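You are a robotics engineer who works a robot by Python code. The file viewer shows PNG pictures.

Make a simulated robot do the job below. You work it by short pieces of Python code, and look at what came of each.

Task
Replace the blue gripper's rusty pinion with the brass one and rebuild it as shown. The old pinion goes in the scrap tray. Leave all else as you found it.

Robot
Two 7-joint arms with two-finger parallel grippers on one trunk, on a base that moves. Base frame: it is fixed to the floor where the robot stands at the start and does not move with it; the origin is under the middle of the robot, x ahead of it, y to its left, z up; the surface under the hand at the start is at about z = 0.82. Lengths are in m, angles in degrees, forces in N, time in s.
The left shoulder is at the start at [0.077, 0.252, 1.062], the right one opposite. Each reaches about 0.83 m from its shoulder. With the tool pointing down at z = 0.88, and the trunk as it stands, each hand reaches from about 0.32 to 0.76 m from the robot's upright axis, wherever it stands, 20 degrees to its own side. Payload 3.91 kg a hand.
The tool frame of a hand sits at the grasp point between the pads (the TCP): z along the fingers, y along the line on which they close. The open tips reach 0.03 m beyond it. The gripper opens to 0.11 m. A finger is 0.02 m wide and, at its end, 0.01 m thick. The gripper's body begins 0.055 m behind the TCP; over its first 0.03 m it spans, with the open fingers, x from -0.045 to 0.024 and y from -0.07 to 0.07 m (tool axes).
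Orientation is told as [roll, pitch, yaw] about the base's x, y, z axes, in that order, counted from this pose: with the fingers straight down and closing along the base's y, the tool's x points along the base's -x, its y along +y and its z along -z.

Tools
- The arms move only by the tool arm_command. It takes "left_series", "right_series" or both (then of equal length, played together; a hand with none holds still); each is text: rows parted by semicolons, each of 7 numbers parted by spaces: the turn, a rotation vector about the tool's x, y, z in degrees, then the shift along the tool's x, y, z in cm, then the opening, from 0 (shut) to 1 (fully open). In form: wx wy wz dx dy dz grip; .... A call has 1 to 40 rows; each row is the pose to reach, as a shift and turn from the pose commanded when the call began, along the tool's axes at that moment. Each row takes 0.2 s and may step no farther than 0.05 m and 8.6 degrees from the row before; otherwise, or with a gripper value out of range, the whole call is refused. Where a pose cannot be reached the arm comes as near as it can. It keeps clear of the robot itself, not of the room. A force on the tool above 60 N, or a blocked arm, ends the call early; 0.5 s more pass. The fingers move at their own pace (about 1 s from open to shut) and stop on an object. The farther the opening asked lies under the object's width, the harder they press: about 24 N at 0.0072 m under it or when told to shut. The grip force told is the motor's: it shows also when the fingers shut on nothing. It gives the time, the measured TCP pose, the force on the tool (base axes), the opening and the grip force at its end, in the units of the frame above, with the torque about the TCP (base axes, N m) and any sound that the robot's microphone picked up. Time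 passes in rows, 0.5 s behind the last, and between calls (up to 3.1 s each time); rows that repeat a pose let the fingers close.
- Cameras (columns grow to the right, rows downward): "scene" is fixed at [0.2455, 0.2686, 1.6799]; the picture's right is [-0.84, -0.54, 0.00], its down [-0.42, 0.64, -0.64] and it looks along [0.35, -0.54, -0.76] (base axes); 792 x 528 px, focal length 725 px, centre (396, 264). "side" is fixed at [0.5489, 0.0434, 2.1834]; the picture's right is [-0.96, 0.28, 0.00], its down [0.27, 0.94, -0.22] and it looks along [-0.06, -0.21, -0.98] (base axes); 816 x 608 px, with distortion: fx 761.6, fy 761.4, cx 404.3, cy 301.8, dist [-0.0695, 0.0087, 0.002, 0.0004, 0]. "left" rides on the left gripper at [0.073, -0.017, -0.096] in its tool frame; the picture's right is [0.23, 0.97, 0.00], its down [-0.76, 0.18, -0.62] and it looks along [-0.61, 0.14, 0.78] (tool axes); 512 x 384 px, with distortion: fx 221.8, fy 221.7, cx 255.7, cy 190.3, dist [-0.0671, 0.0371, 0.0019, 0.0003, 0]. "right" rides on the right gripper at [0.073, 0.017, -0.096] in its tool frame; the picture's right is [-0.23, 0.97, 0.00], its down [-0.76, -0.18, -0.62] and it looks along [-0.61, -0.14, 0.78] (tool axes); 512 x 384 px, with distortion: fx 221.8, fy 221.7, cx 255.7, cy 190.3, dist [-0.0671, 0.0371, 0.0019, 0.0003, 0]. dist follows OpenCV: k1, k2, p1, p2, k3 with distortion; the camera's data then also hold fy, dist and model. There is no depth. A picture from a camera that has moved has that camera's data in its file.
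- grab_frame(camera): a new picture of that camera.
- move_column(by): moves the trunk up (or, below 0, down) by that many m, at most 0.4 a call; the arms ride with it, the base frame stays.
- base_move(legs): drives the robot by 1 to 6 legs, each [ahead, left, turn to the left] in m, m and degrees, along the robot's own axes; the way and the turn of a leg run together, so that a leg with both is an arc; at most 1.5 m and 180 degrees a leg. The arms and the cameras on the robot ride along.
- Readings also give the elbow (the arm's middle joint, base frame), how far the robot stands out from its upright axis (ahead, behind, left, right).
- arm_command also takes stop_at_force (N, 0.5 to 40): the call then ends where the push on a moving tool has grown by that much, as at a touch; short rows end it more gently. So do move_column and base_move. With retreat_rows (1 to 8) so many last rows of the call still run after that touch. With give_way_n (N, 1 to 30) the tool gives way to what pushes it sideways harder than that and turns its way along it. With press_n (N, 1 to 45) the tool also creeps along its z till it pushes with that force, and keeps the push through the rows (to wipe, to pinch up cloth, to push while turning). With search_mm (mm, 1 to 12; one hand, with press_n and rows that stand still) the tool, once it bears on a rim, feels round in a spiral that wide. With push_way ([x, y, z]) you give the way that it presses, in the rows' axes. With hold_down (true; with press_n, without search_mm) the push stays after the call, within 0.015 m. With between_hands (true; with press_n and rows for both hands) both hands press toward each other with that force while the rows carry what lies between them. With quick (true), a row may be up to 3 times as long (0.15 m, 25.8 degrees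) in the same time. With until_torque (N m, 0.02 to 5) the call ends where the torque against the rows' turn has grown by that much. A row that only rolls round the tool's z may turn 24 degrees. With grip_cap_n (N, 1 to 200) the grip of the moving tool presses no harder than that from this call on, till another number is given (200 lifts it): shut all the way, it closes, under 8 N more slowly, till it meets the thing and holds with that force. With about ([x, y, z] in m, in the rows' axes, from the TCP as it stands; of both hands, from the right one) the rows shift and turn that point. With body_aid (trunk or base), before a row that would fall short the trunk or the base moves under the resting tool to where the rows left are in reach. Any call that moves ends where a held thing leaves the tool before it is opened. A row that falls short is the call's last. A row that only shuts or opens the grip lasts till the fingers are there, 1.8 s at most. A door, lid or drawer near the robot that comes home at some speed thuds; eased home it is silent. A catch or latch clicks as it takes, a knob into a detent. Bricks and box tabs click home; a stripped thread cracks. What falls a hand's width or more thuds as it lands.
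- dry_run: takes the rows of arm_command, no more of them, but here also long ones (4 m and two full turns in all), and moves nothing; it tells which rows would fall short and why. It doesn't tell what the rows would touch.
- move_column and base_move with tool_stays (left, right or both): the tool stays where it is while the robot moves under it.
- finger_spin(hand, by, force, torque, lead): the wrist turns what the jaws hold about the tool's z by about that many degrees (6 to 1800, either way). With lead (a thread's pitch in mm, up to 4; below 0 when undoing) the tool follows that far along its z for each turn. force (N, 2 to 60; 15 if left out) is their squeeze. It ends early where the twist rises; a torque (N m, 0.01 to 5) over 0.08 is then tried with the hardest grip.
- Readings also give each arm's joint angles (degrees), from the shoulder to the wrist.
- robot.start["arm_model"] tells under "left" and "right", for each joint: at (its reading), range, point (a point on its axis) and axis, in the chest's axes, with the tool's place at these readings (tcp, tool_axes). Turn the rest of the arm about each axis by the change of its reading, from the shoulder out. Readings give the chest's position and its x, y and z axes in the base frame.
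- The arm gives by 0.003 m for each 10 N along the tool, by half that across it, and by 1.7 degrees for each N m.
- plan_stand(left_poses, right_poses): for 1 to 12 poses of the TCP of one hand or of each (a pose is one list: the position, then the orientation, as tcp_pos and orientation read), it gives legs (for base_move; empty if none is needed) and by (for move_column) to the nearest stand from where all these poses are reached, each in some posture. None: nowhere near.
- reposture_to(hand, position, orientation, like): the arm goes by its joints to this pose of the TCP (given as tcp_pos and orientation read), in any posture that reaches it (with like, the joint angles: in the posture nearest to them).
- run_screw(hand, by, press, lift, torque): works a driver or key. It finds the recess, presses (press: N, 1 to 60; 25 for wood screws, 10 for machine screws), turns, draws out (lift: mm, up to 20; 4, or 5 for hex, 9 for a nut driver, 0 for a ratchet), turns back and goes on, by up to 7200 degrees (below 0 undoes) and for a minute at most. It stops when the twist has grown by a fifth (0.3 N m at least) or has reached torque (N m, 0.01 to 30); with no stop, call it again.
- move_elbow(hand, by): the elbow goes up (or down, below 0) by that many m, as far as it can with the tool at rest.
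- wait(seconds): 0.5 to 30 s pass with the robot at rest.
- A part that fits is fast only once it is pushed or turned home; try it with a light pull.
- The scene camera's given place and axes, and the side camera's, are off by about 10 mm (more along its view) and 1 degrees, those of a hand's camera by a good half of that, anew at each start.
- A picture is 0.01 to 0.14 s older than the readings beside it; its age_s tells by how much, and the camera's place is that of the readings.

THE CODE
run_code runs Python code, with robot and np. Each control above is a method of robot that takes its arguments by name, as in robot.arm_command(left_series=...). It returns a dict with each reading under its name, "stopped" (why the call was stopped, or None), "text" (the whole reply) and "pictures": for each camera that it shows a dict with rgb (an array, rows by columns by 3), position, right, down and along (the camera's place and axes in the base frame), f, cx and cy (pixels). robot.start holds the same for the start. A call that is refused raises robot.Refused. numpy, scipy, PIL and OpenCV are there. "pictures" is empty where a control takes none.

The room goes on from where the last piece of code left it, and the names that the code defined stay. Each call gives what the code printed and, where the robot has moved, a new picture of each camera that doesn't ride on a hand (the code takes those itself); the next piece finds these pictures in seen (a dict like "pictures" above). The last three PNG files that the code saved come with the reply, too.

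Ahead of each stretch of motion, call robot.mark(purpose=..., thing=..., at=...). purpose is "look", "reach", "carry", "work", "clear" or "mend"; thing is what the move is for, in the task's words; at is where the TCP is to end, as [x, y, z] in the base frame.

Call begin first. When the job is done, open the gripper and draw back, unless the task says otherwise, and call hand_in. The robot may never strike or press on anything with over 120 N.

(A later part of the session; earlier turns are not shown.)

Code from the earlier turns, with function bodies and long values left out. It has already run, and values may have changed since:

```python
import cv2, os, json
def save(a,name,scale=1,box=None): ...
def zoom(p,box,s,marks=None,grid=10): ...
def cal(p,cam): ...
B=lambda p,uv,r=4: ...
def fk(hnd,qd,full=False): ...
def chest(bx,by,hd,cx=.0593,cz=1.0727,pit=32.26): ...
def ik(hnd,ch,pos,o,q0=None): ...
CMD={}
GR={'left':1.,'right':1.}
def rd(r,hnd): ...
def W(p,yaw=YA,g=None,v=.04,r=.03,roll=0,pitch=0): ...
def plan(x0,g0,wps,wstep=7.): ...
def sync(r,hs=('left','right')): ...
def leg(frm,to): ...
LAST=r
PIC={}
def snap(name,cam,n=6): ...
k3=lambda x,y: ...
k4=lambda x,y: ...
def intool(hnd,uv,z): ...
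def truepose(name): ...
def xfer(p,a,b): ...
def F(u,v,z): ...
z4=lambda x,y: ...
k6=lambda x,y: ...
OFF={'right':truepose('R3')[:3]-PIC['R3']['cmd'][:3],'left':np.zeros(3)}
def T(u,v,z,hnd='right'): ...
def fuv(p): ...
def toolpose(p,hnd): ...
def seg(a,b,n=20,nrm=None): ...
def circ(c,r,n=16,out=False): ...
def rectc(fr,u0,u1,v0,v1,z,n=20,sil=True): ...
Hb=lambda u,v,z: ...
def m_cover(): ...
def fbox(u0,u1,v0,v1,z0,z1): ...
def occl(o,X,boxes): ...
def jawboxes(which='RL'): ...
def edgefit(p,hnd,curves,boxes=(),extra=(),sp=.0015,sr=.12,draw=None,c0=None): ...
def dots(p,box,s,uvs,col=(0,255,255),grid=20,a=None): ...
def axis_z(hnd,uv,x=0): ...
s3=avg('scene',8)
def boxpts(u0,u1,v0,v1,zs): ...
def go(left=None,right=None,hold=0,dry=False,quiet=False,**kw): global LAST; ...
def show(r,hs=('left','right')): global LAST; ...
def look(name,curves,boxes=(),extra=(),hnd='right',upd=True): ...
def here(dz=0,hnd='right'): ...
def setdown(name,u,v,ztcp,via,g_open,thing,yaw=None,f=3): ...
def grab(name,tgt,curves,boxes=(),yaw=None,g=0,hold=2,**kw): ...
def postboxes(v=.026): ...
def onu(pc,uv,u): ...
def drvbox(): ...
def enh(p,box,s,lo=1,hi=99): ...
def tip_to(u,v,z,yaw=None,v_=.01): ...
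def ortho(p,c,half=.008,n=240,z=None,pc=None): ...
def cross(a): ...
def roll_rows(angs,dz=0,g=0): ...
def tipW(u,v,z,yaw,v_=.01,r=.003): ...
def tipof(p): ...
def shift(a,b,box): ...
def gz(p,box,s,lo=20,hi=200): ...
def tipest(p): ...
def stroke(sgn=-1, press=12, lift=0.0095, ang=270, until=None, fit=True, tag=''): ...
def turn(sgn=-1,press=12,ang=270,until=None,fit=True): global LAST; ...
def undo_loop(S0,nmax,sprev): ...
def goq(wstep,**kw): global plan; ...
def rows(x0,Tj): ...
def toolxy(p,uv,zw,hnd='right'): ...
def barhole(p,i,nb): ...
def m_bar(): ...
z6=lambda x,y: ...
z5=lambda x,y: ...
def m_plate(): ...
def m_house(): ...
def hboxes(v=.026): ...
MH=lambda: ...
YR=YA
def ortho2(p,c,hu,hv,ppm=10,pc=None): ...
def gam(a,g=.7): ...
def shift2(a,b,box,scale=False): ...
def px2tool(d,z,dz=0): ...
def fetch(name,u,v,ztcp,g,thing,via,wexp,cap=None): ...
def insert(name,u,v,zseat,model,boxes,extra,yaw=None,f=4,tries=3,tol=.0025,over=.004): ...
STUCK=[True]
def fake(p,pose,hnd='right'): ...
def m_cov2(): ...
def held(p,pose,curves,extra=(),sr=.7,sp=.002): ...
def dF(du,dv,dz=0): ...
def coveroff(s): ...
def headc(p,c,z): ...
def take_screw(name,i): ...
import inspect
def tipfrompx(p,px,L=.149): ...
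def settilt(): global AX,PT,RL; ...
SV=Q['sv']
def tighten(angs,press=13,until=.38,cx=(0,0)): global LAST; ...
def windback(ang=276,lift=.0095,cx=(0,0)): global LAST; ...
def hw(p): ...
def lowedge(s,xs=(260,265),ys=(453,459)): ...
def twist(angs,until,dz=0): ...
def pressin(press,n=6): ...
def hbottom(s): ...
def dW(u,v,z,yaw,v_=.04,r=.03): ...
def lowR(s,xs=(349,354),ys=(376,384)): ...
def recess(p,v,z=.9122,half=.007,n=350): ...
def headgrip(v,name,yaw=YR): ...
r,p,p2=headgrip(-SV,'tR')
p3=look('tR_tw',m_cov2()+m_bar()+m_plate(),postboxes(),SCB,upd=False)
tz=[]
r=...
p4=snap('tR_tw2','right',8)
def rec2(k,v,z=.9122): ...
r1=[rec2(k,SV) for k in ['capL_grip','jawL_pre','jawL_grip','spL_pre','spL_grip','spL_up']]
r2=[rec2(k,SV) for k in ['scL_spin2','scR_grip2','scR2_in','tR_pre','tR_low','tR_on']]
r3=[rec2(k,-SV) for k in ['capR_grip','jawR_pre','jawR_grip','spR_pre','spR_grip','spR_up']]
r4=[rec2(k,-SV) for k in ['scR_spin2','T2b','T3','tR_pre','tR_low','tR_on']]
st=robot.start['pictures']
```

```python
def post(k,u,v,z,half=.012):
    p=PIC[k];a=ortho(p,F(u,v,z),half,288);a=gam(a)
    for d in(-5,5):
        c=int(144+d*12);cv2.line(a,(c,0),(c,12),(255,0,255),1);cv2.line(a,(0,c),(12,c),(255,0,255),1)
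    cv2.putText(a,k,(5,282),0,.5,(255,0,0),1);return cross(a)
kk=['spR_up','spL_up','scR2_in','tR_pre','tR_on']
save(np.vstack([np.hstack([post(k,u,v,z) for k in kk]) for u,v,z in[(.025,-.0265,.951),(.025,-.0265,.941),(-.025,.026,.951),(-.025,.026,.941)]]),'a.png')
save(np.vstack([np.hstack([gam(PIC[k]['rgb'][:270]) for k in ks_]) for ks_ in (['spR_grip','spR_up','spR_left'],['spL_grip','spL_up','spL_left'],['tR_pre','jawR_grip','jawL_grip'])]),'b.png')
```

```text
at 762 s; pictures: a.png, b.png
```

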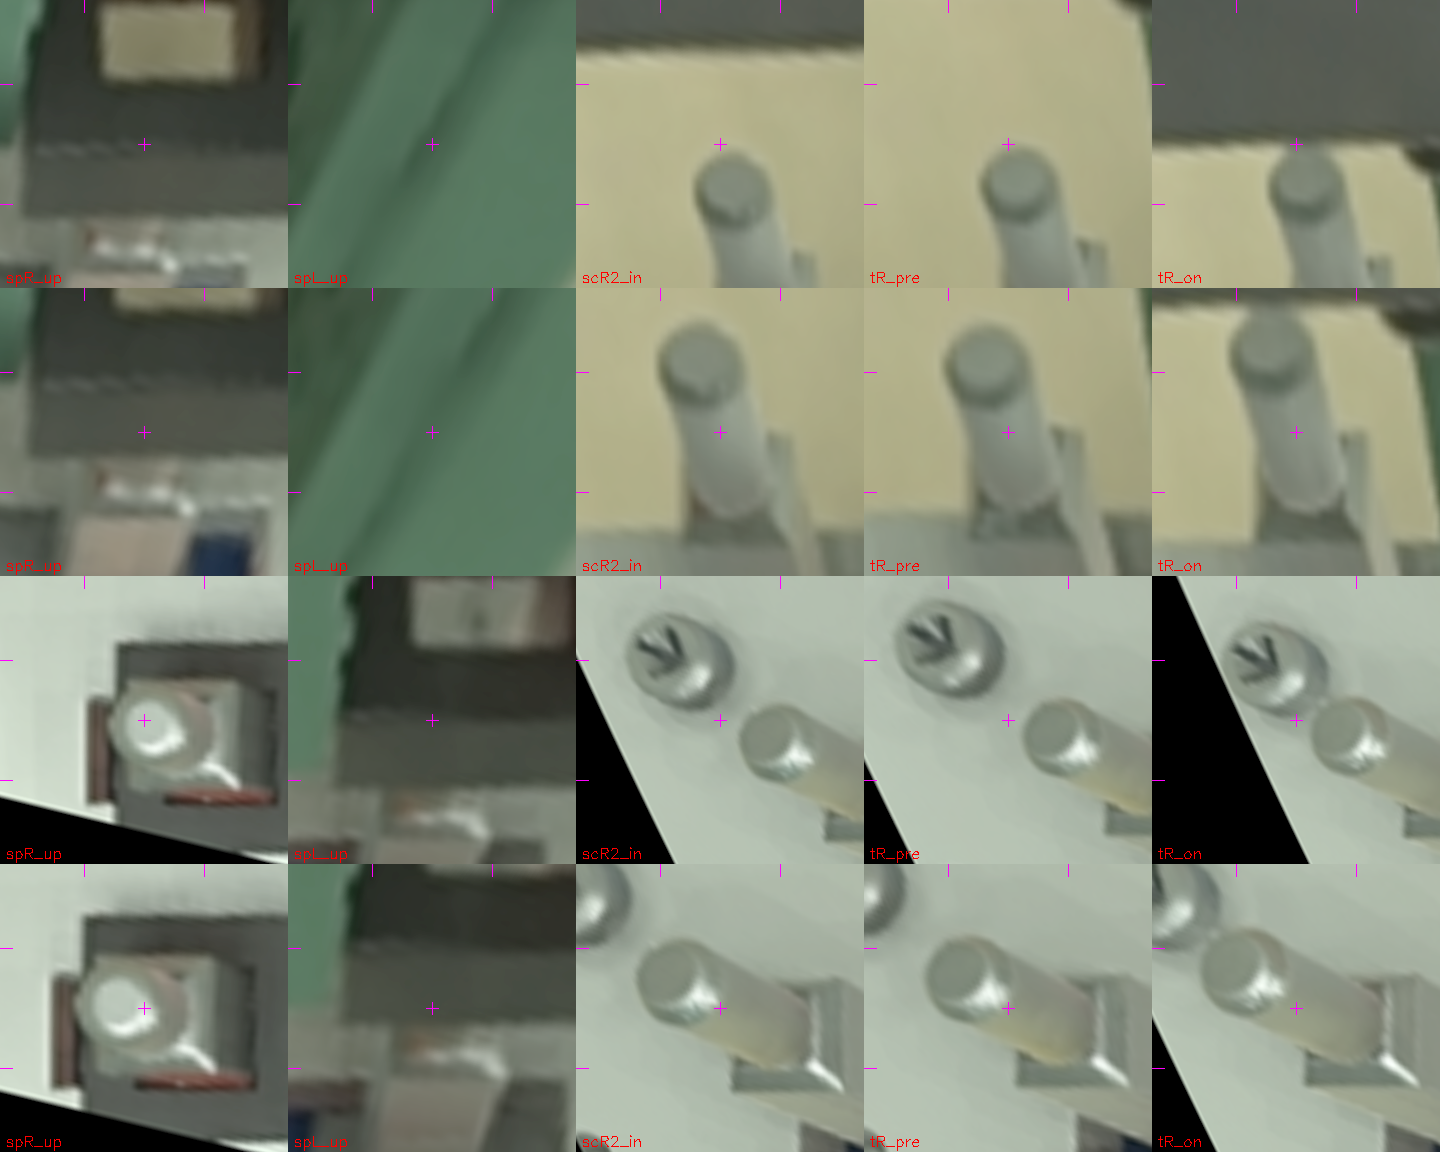

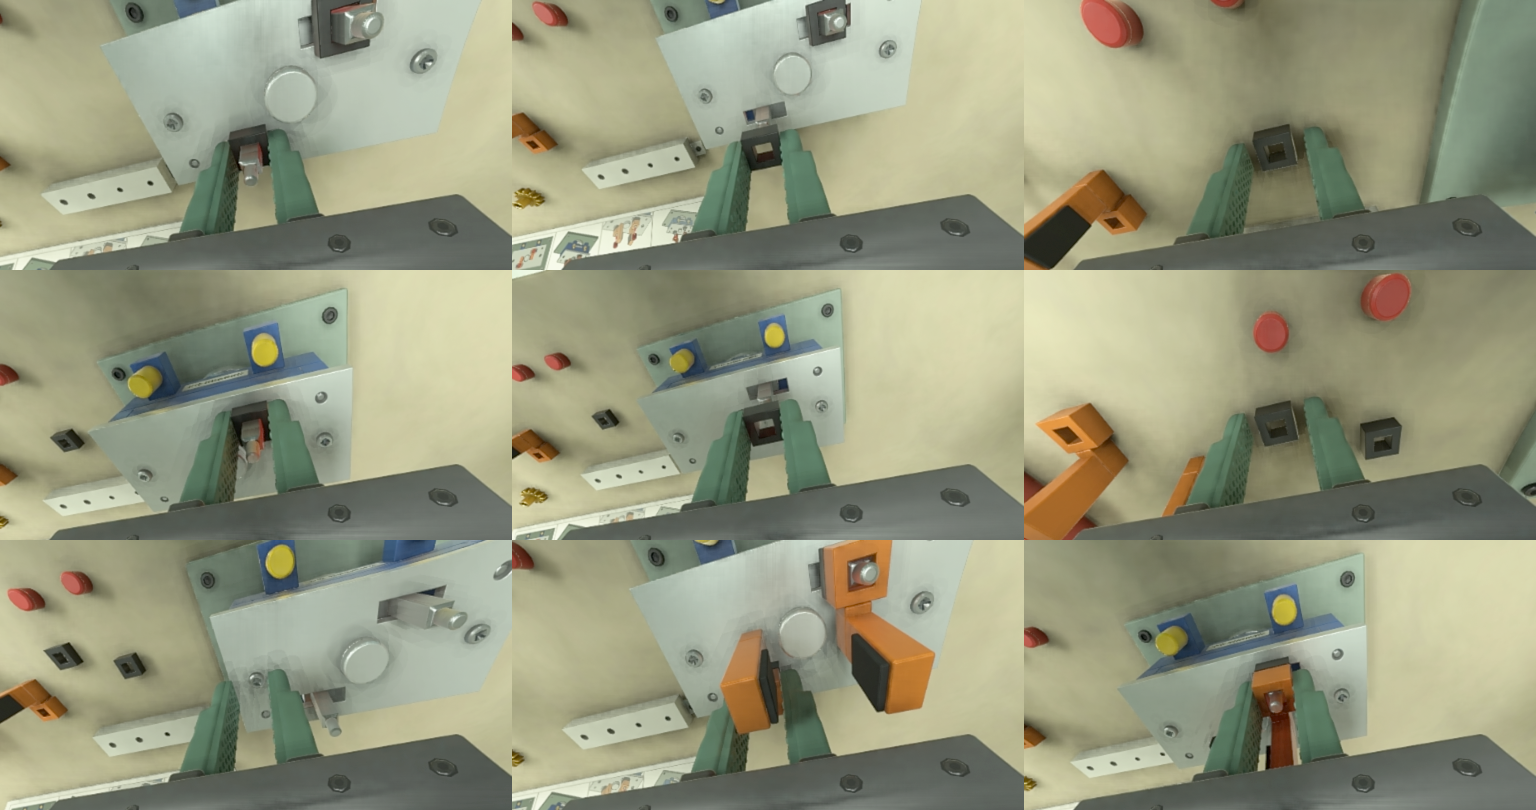

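```python
def og(k,u,v,z,half=.016,ppm=12,p=None):
    p=PIC[k] if p is None else p
    if 'cal' not in p: p['cal']=cal(p,'right')
    n=int(2*half*1e3*ppm);a=ortho(p,F(u,v,z),half,n).astype(float);l,h=np.percentile(a,[.5,99]);a=gam(np.clip((a-l)/(h-l+1e-6)*255,0,255).astype(np.uint8),.6).copy()
    for d in range(-15,16,5):
        c=int(n/2+d*ppm)
        for e0,e1 in((0,10),(n-10,n)): cv2.line(a,(c,e0),(c,e1),(255,0,255),1);cv2.line(a,(e0,c),(e1,c),(255,0,255),1)
    cv2.putText(a,k,(15,n-14),0,.5,(255,0,0),1);return cross(a)
r1=[og('spR_grip',-.025,.026,.920),og('spR_pre',.025,-.0265,.920),og('spL_pre',-.025,.026,.920),og('spR_grip',.025,-.0265,.920)]
r2=[og('spR_left',-.005,-.205,.829),og('spL_left',-.035,-.265,.829),og('jawR_grip',-.025,.026,.9393),og('jawR_pre',-.025,.026,.9393)]
r3=[og('spR_grip',-.025,.026,.936),og('tR_pre',-.025,.026,.936),og('tR_pre',.025,-.0265,.936),og('tR_pre',-.005,-.205,.829)]
save(np.vstack([np.hstack(x) for x in(r1,r2,r3)]),'a.png')
for k in['spR_grip','spR_up','spL_grip','spL_up','jawR_grip','jawR_up','jawL_grip','jawL_up','capR_grip','capL_grip']: print(k,fuv(PIC[k]['true']) if 'true' in PIC[k] else None,PIC[k].get('true',np.zeros(6))[3:],PIC[k]['w'])
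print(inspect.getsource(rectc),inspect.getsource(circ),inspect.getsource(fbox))
```

```text
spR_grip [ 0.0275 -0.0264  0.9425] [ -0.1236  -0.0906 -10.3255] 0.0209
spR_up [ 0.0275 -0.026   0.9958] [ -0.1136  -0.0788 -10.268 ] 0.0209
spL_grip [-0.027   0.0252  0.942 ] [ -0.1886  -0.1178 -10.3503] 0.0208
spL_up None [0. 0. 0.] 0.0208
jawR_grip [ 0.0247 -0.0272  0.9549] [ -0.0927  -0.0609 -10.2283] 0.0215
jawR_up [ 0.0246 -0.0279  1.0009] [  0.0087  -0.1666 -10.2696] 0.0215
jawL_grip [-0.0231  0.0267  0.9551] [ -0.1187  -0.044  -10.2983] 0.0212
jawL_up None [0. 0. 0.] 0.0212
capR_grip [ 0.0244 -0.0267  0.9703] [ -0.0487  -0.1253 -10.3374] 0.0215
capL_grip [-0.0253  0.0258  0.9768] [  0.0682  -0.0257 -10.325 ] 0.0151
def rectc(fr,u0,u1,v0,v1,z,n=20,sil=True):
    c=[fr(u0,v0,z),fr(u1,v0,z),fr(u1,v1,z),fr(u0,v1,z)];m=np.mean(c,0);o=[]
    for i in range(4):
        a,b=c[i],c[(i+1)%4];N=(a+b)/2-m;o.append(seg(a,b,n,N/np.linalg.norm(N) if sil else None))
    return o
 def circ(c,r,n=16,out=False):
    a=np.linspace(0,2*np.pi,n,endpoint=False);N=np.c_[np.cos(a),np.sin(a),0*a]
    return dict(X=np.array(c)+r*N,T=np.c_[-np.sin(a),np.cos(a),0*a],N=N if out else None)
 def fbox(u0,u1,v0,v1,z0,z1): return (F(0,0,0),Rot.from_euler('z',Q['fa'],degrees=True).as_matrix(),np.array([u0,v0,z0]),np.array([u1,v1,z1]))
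at 762 s; pictures: a.png
```

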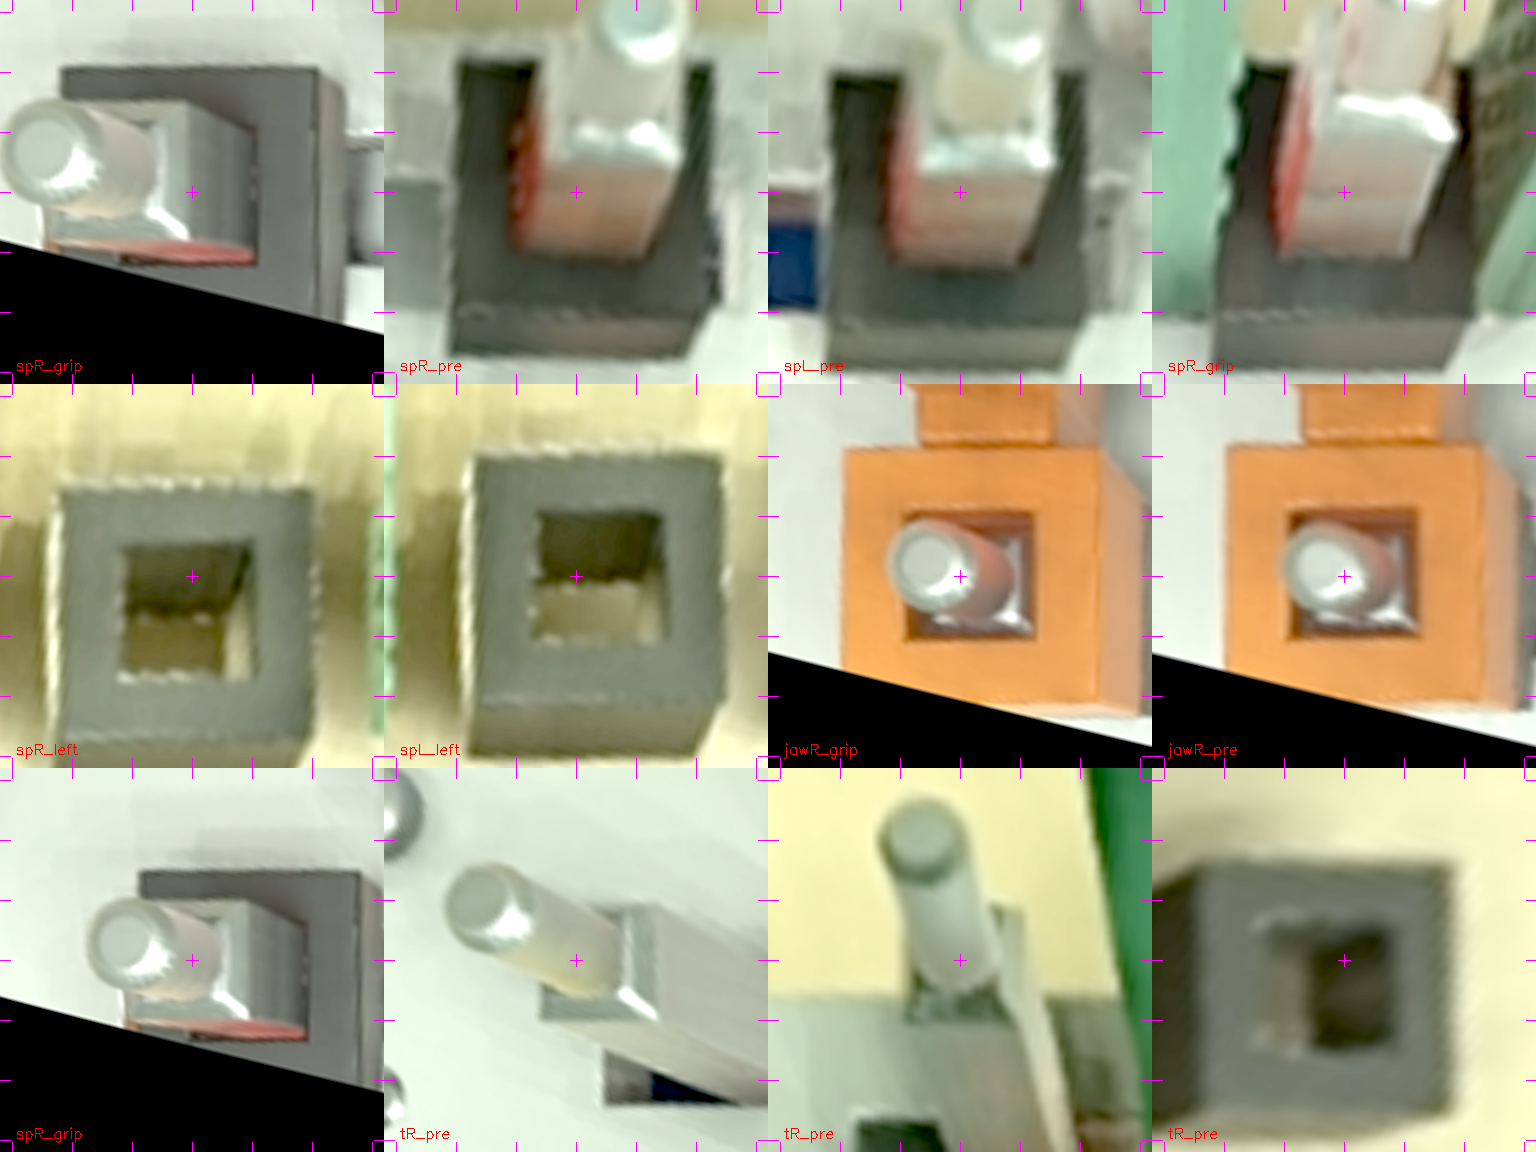

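```python
r=LAST;CMD['right']=np.r_[F(-.0018,-.0669,.9432),-.4,.1,-62.9];GR['right']=0
OFF['right']=np.array([.0008,-.0004,-.0015])
robot.mark(purpose='clear',thing='right cover screw',at=F(0,-SV,.97).tolist())
r=go(right=[W(here(),-62.9,.17,roll=-.4,pitch=.1)],hold=0,quiet=True);print(r['right_grip_width'])
assert r['right_grip_width']>.012
r=fetch('spR',-.005,-.205,.853,.3,'far black spacer',[W(here(.022),-62.9,.2,v=.015,r=.012),W(T(-.002,-.13,.975),-35,.3,r=.04)],.0209)
save(np.hstack([gam(PIC[k]['rgb'][60:230,170:340]) for k in ['spR_pre2','spR_at2','spR_grip2','spR_down']]),'a.png',2)
```

```text
0.0188
t=767.9 right uvz [-0.004  -0.205   0.8543] [ -0.1  -0.1 -10.4] F [0.12, -0.22, -0.01] T [-0.01, 0.03, 0.0] w 0.0211 gf 23.8 rd-cmd [ 1.8 -0.6 -0.2] margin 26
at 768 s; pictures: scene, side, a.png
```

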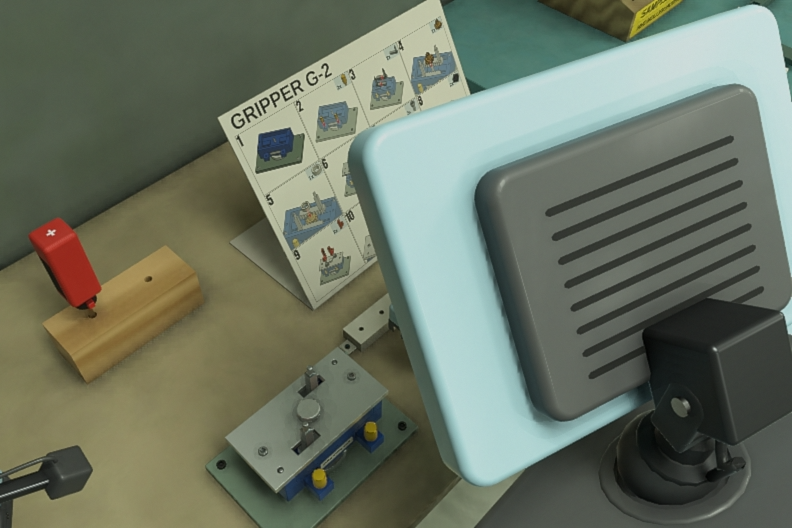

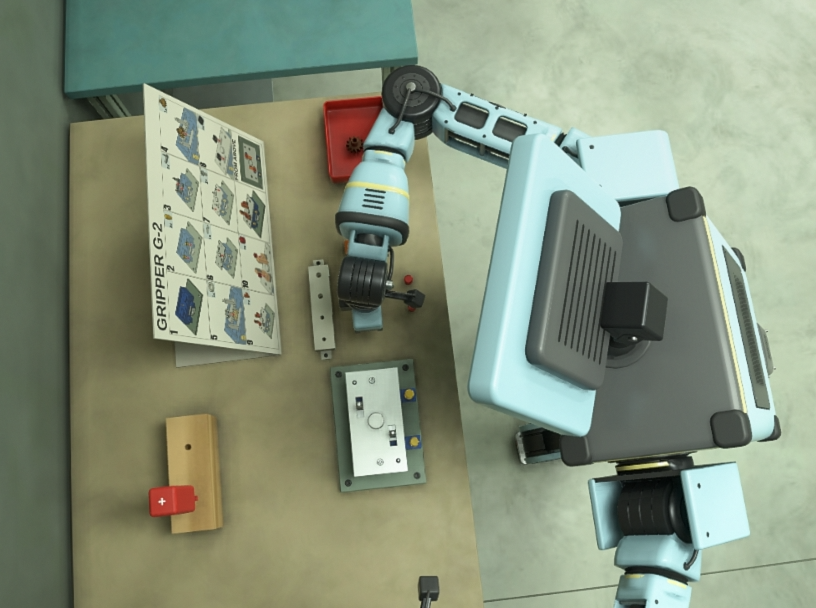

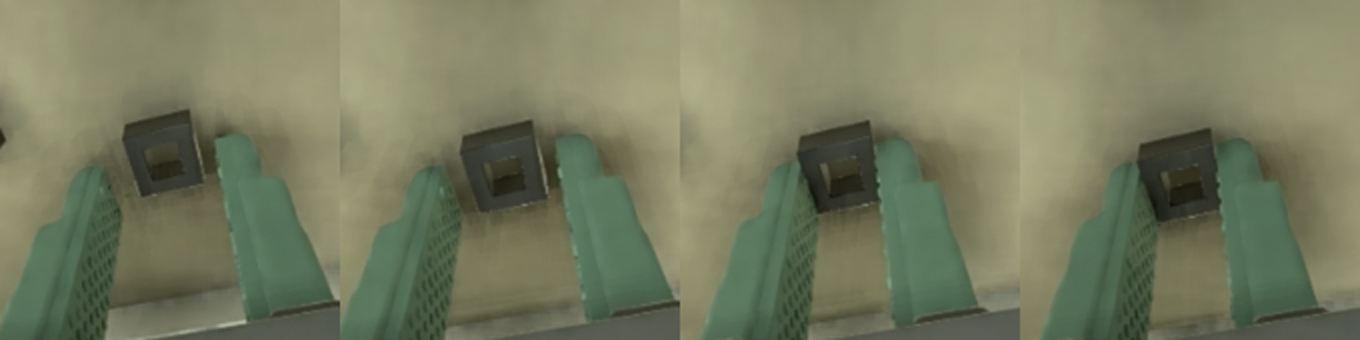

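```python
def m_sp(u,v,zt=.920,zb=.908,ho=.0106,hi=.0054):
    return rectc(F,u-ho,u+ho,v-ho,v+ho,zt,12,sil=False)[1:2]+rectc(F,u-hi,u+hi,v-hi,v+hi,zt,10,sil=False)+[seg(F(u-ho,v-ho,zb),F(u-ho,v+ho,zb),12,None),seg(F(u-ho,v-ho,zb),F(u-ho,v-ho,zt),6,None),seg(F(u-ho,v+ho,zb),F(u-ho,v+ho,zt),6,None)]
SPB=[((-.012,-.012,.018),(.016,.012,.039))]
PR=np.array([.025,-.0265]);PL=np.array([-.025,.0245])
robot.mark(purpose='carry',thing='far black spacer',at=F(.028,-.0265,.9445).tolist())
r=go(right=[W(here(.06),YR,r=.04),W(T(.012,-.13,.995),YR,r=.05),W(T(.028,-.05,1.0),YR,v=.03,r=.015),W(T(.028,-.0265,.991),YR,v=.012)])
p=look('spR_up2',m_cov2()+m_bar()+m_plate(),postboxes(),SPB)
o0,f0=held(PIC['spR_up'],np.r_[F(.0275,-.0264,.9425),0,0,YR],m_sp(*PR))
o1,f1=held(p,np.r_[F(.0285,-.0264,.9445),0,0,YR],m_sp(*PR))
save(np.hstack([dots(f_,(215,110,295,190),8,f_['marks']) for f_ in(f0,f1)]),'a.png')
save(np.hstack([og('spR_up2',-.025,.025,.9474),og('spR_up2',-.025,.025,.936),og('spR_up2',-.025,.025,.908,.024,8),og('spR_up2',.025,-.0265,.908,.024,8)]),'b.png')
```

```text
t=770.5 right uvz [ 0.0284 -0.0274  0.9928] [ -0.1  -0.1 -10.4] F [0.2, 0.0, 0.4] T [0.02, -0.02, 0.01] w 0.0211 gf 24.0 rd-cmd [ 1.  -1.3  0.3] margin 16
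fit n=165 med 0.19 px sd [0.3 0.5 0.2]  uvz [ 0.0292 -0.0267  0.9909] ang [ -0.02   0.12 -10.23]  true-cmd [ 1.9 -0.8 -1.6]  rd-cmd [ 1.  -1.3  0.3]
fit n=67 med 0.19 px sd [1.2 1.2 0.8]  uvz [ 0.0279 -0.0265  0.9415] ang [  0.15   0.32 -10.08]  true-cmd [ 0.3 -0.1 -1. ]  rd-cmd [0. 0. 0.]
fit n=70 med 0.18 px sd [1.2 1.3 0.8]  uvz [ 0.0288 -0.0263  0.9449] ang [-0.04  0.29 -9.88]  true-cmd [0.3 0.  0.4]  rd-cmd [0. 0. 0.]
at 771 s; pictures: scene, side, a.png, b.png
```

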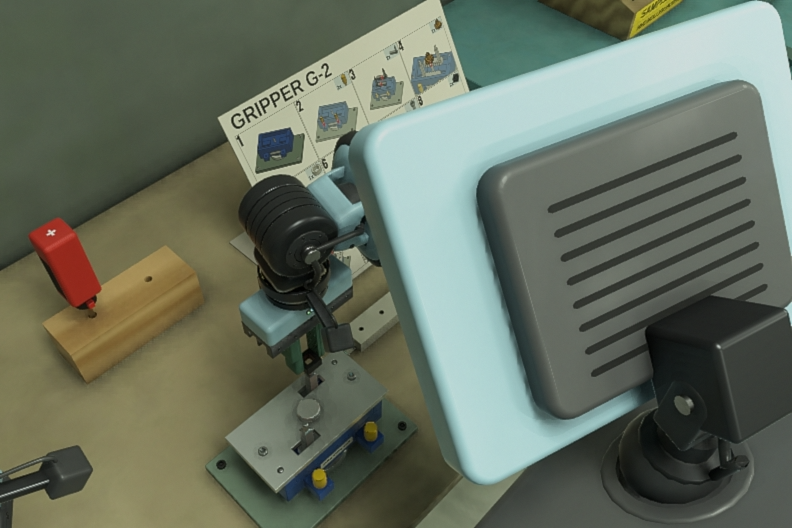

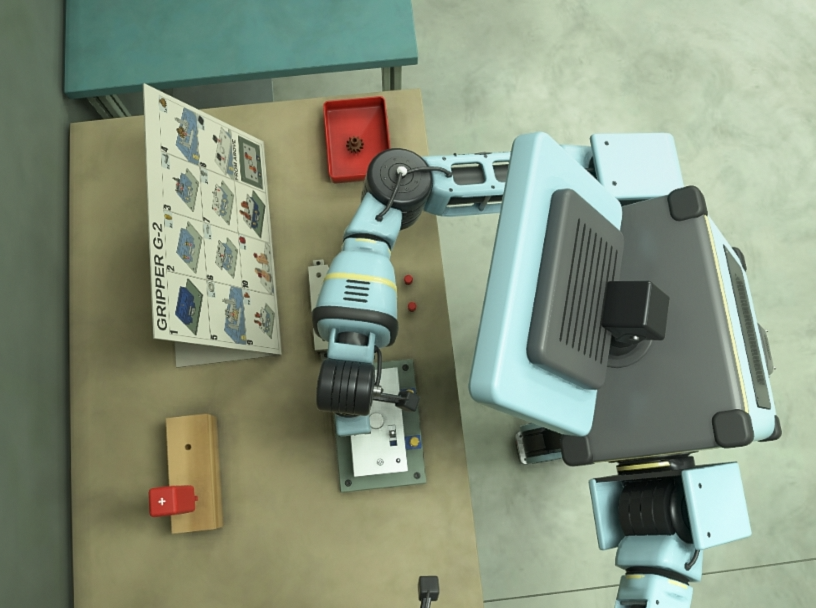

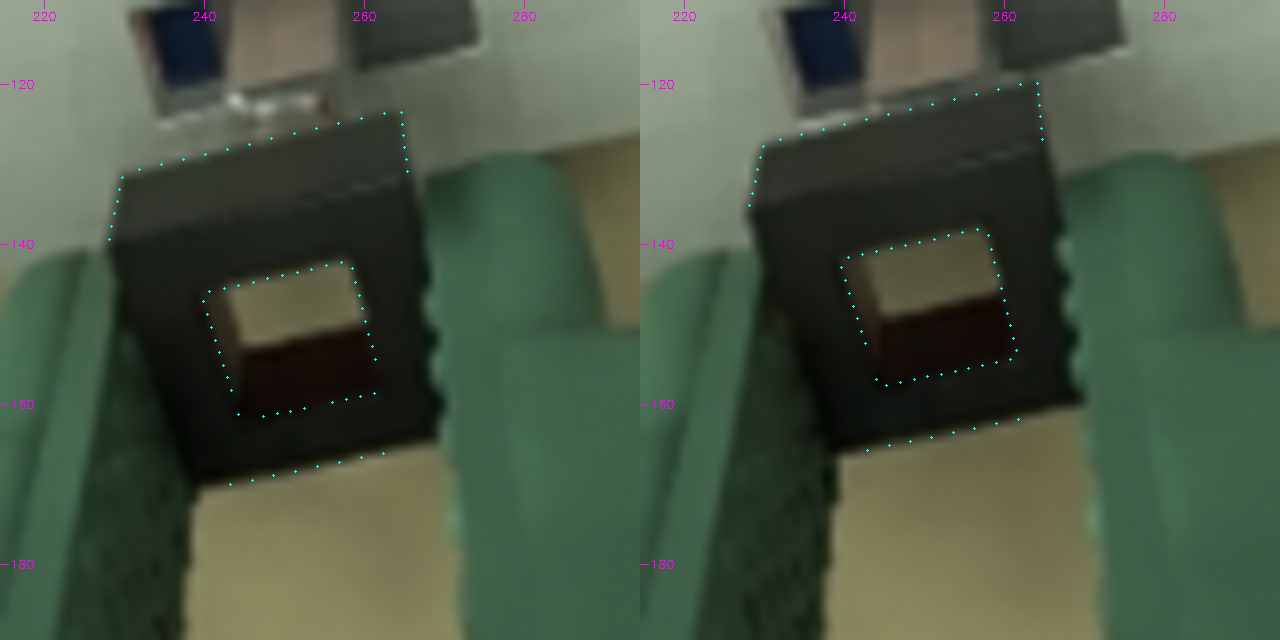

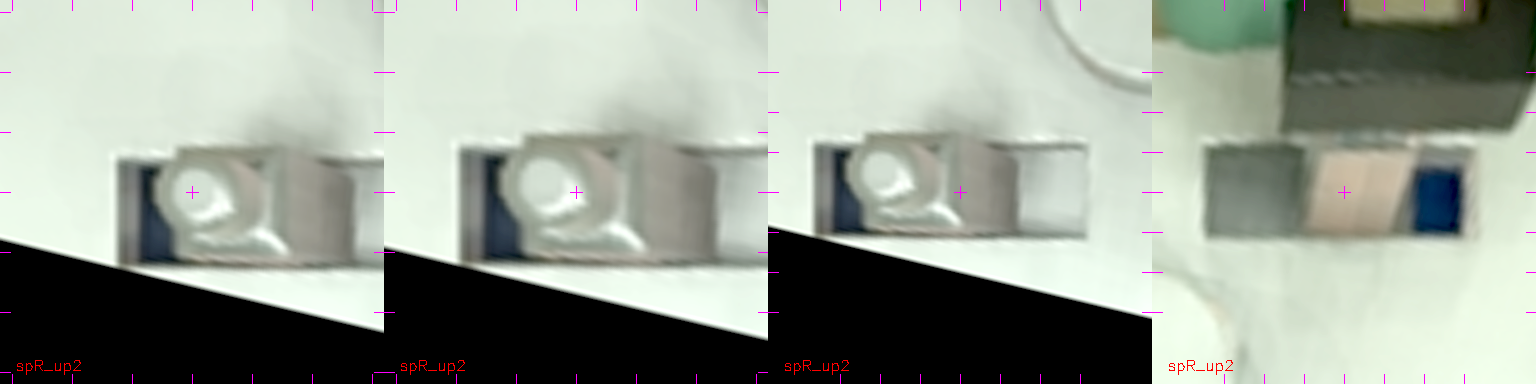

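```python
r=go(right=[W(T(.0286,-.0263,.984),YR,v=.004,r=.003),W(T(.0286,-.0263,.9405),YR,v=.004)],stop_at_force=3)
p=look('spR_in',m_cov2()+m_bar()+m_plate(),postboxes(),SPB)
save(np.hstack([enh(x,(215,110,295,200),8) for x in(PIC['spR_grip'],p)]),'a.png')
```

```text
t=772.5 right uvz [ 0.0284 -0.0268  0.9763] [ -0.1  -0.1 -10.4] F [0.0, 0.6, 0.6] T [-0.03, 0.0, -0.02] w 0.0211 gf 23.5 rd-cmd [ 1.6 -1.2  0. ] margin 17
   | stopped in row 7 (right hand): the force on the tool changed by as much as was asked; the commanded pose now lies on the row's line, as far along as the tool got
fit n=151 med 0.15 px sd [0.3 0.5 0.2]  uvz [ 0.0289 -0.0262  0.9733] ang [ -0.11   0.26 -10.18]  true-cmd [ 2.2 -0.8 -3. ]  rd-cmd [ 1.6 -1.2  0. ]
at 772 s; pictures: scene, side, a.png
```

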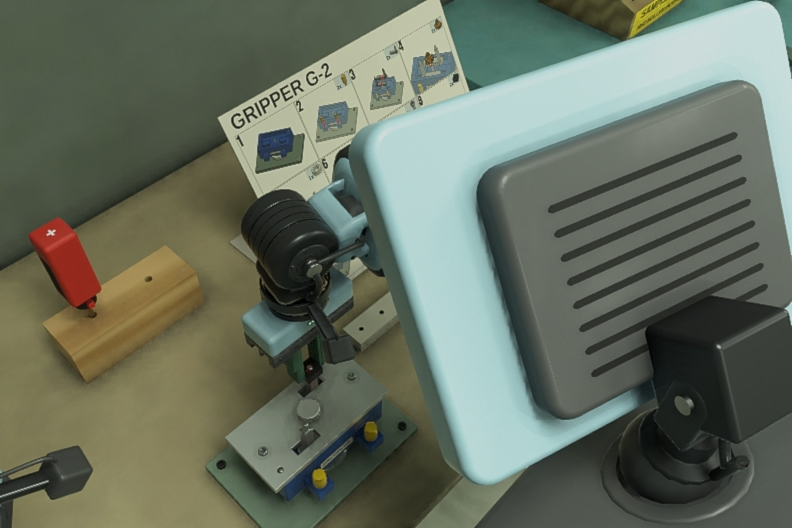

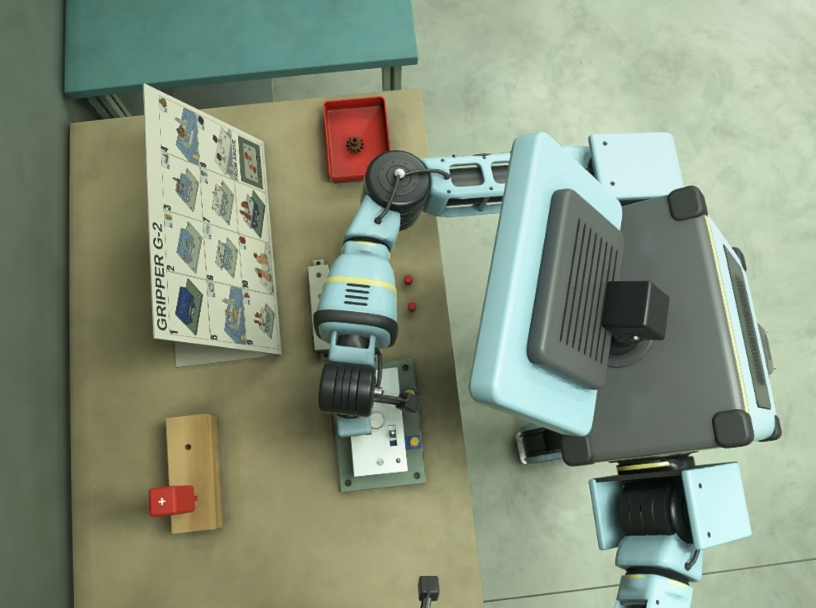

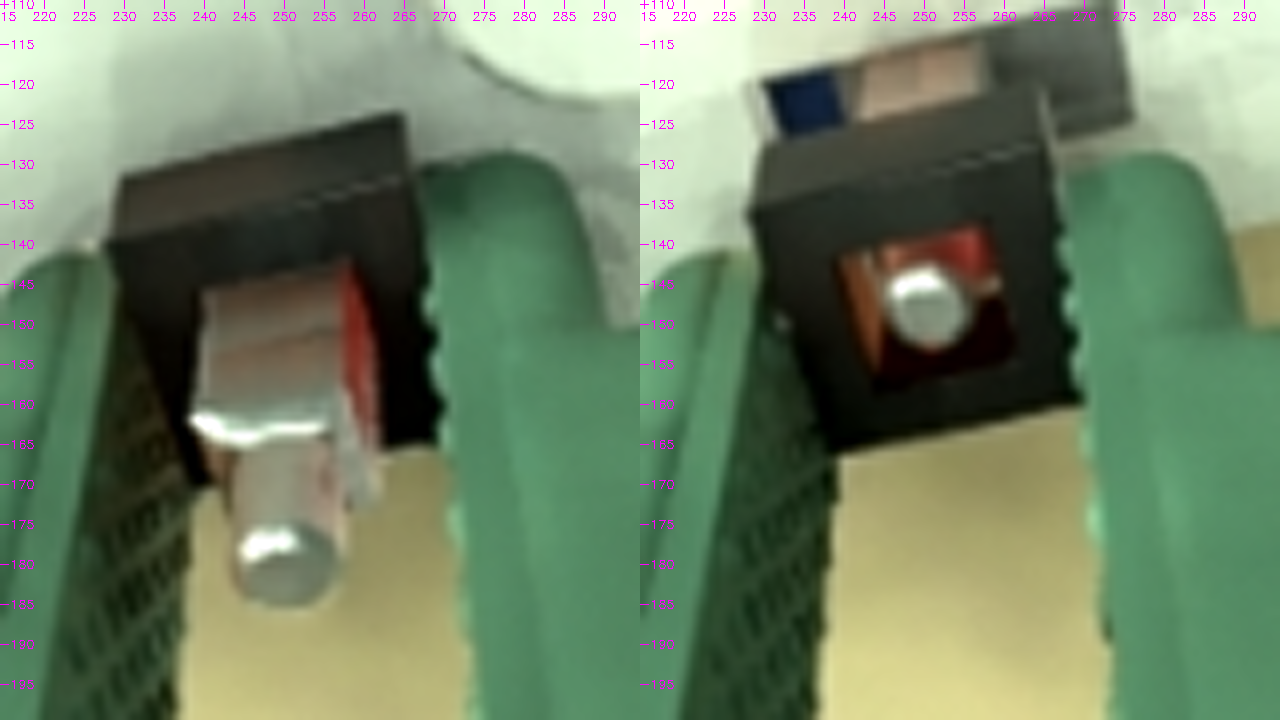

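```python
STUCK[0]=True
p=insert('spR',.0297,-.0264,.9448,m_cov2()+m_bar()+m_plate(),postboxes(),SPB,f=3.5,tries=1,tol=.0025,over=.004)
print(STUCK)
save(np.hstack([enh(x,(215,110,295,200),8) for x in(PIC['spR_grip'],p)]),'a.png')
```

```text
t=776.7 right uvz [ 0.0285 -0.0274  0.9482] [ -0.1  -0.1 -10.4] F [1.0, 0.1, 0.6] T [0.0, 0.02, -0.02] w 0.0211 gf 23.8 rd-cmd [ 0.9 -1.5  0. ] margin 20
   | stopped in row 19 (right hand): the force on the tool changed by as much as was asked; the commanded pose now lies on the row's line, as far along as the tool got
fit n=150 med 0.19 px sd [0.2 0.3 0.1]  uvz [ 0.0289 -0.0261  0.9458] ang [ -0.08   0.05 -10.28]  true-cmd [ 1.5 -0.4 -2.4]  rd-cmd [ 0.9 -1.5  0. ]
[np.False_]
at 777 s; pictures: scene, side, a.png
```

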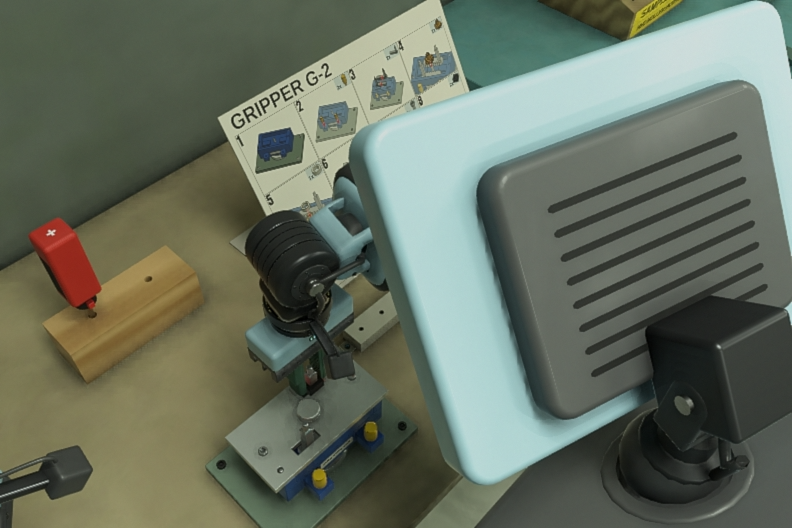

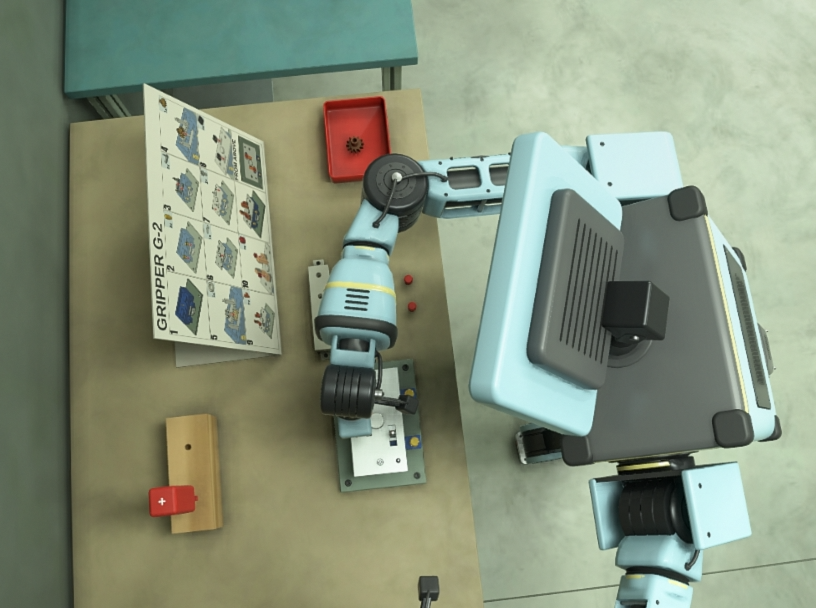

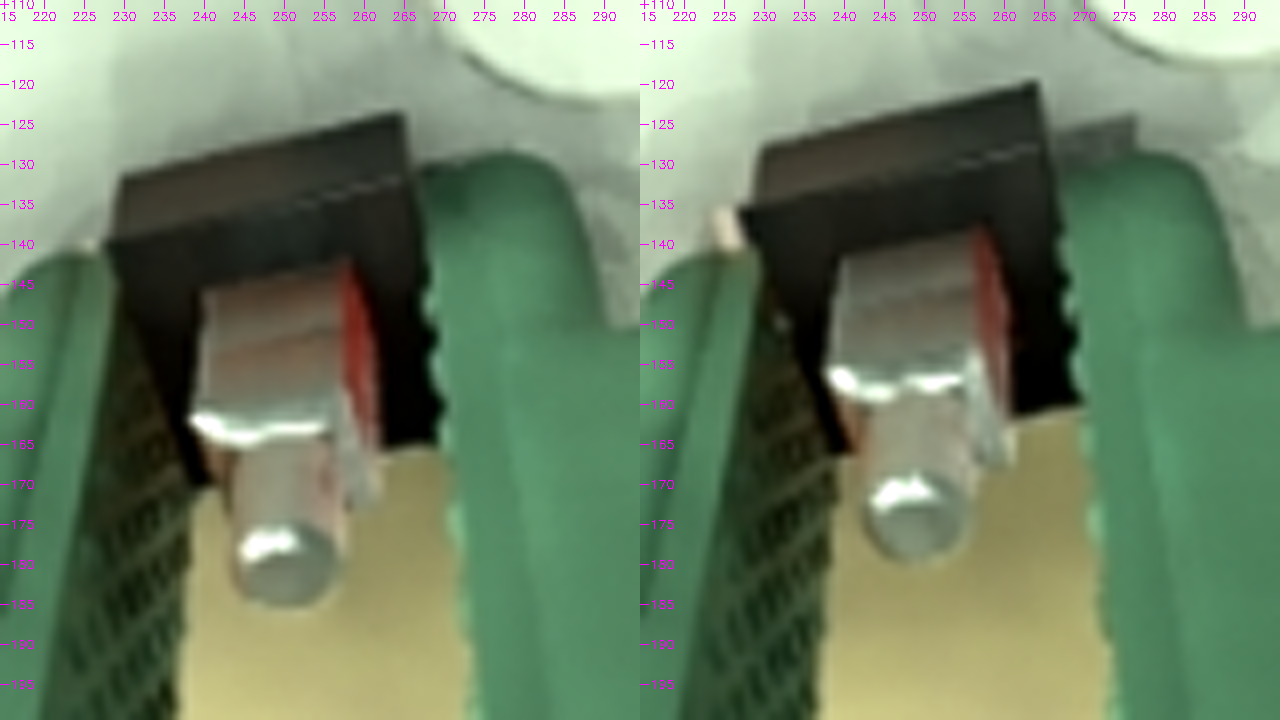

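```python
def release(name,thing,g,model=None,boxes=(),extra=()):
    robot.mark(purpose='clear',thing=thing,at=(CMD['right'][:3]+[0,0,.045]).tolist())
    r=go(right=[W(here(),CMD['right'][5],g)],hold=1,quiet=True)
    return snap(name+'_rel','right')
def fetch2(name,u,v,du,ztcp,g,thing,via,wexp,model,cap=None,extra=()):
    # (u,v): nominal place of the part; the TCP is to end du beyond it
    robot.mark(purpose='reach',thing=thing,at=F(u+du,v,ztcp).tolist())
    r=go(right=via+[W(T(u+du,v,ztcp+.07),YR,g,r=.04),W(T(u+du,v,ztcp+.012),YR,v=.025)],quiet=True)
    if r['stopped']: show(r,['right']);raise SystemExit('stopped')
    p=snap(name+'_pre2','right');o=edgefit(p,'right',model,(),extra,sp=.002,sr=.12)
    zk=p['cmd'][2]+OFF['right'][2];t=fuv(o);t[0]+=.5*(t[2]-zk)
    e=np.clip([u+du-t[0],v-t[1]],-.004,.004);print('correct by',e,'z fit-known %.4f'%(t[2]-zk))
    r=go(right=[W(here(-.012)+dF(*e),YR,v=.005)],quiet=True,stop_at_force=5)
    if r['stopped']: show(r,['right'])
    snap(name+'_at2','right')
    r=go(right=[W(here(),YR,0)],hold=2,**({'grip_cap_n':cap} if cap else {}))
    snap(name+'_grip2','right')
    assert abs(r['right_grip_width']-wexp)<.002
    return r
release('spR','far black spacer',.29)
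OFF['right']=np.array([.001,-.0005,-.002])
r=fetch2('spL',-.034,-.265,-.0028,.853,.3,'near black spacer',[W(T(.0289,-.0262,.995),YR,v=.02,r=.012),W(T(.005,-.14,.99),YR,r=.05)],.0209,m_sp(-.034,-.265,.829,.817)+rectc(F,-.034-.0106,-.034+.0106,-.265-.0106,-.265+.0106,.829,12))
q=PIC['spL_pre2']
save(np.hstack([dots(q,(200,90,310,200),5,q['marks'])]+[zoom(PIC[k],(200,90,310,200),5) for k in['spL_grip2','spL_down']]),'a.png')
```

```text
fit n=97 med 0.20 px sd [0.3 0.3 0.8]  uvz [-0.0369 -0.264   0.8649] ang [  0.01  -0.08 -10.29]  true-cmd [ 1.1  0.5 -2.1]  rd-cmd [ 1.2 -1.  -2.3]
correct by [ 0.0001 -0.001 ] z fit-known -0.0001
t=783.0 right uvz [-0.0372 -0.2647  0.8531] [ -0.1  -0.1 -10.4] F [-0.1, -0.15, 0.16] T [0.03, -0.01, 0.01] w 0.0211 gf 23.3 rd-cmd [ 0.8  0.8 -1.9] margin 22
at 783 s; pictures: scene, side, a.png
```

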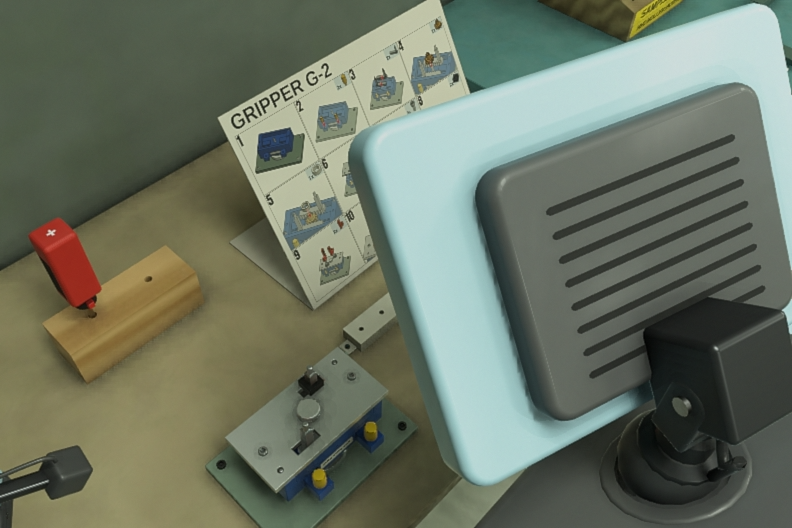

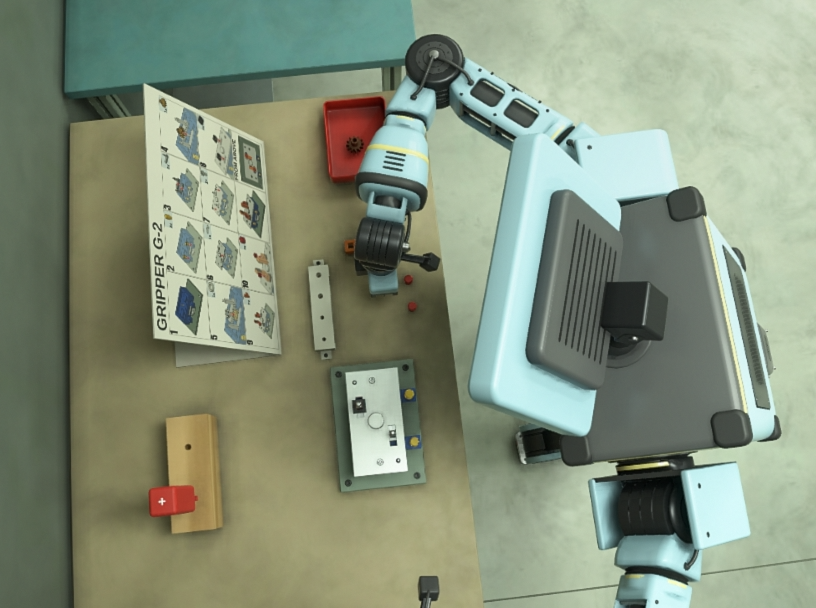

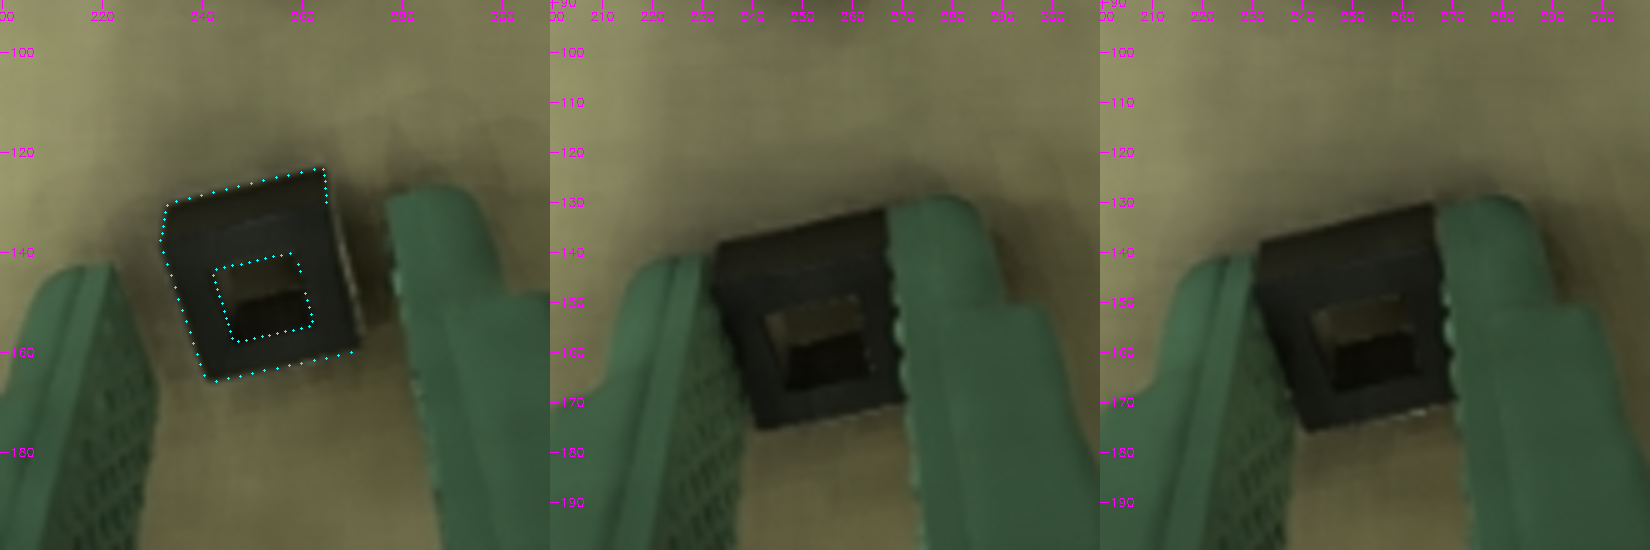

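```python
robot.mark(purpose='carry',thing='near black spacer',at=F(-.0278,.0247,.9445).tolist())
r=go(right=[W(here(.07),YR,r=.05),W(T(-.03,-.13,.995),YR,r=.05),W(T(-.0278,0,1.0),YR,v=.035,r=.015),W(T(-.0278,.0247,.990),YR,v=.012)])
RB_=[fbox(.013,.037,-.039,-.014,.909,.921)]
p=look('spL_up2',m_cov2()+m_bar()+m_plate(),postboxes()+RB_,SPB)
o0,f0=held(PIC['spL_up'],np.r_[F(-.027,.0252,.942),0,0,YR],m_sp(-.025,.026))
o1,f1=held(p,np.r_[F(-.0278,.0247,.9445),0,0,YR],m_sp(-.025,.0247))
save(np.hstack([dots(f_,(215,110,295,190),8,f_['marks']) for f_ in(f0,f1)]),'a.png')
save(np.vstack([np.hstack([og('spR_in',-.025,.025,.9474),og('spR_in',-.025,.025,.9355),og('spR_rel',-.025,.025,.9355),og('spL_up2',-.025,.025,.908,.016)]),
 np.hstack([og('spR_grip',-.025,.026,.9474),og('spR_grip',-.025,.026,.9355),og('spR_up',-.025,.026,.9355),og('spL_up',-.025,.026,.908,.016)])]),'b.png')
```

```text
t=786.0 right uvz [-0.0257  0.0257  0.9896] [ -0.1  -0.1 -10.4] F [-0.8, 0.8, -0.6] T [0.0, 0.0, 0.0] w 0.0211 gf 23.0 rd-cmd [ 3.3  0.1 -2.4] margin 17
fit n=147 med 0.21 px sd [0.3 0.5 0.3]  uvz [-0.0264  0.025   0.9871] ang [ -0.13  -0.11 -10.29]  true-cmd [ 2.5 -0.4 -4.9]  rd-cmd [ 3.3  0.1 -2.4]
fit n=51 med 0.22 px sd [1.3 1.5 1. ]  uvz [-0.0262  0.0259  0.9415] ang [  0.28   0.38 -10.35]  true-cmd [ 0.9  0.6 -0.5]  rd-cmd [0. 0. 0.]
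fit n=57 med 0.28 px sd [1.3 1.3 1.1]  uvz [-0.0276  0.0248  0.9434] ang [-0.02  0.36 -9.96]  true-cmd [ 0.2  0.1 -1.1]  rd-cmd [0. 0. 0.]
at 786 s; pictures: scene, side, a.png, b.png
```

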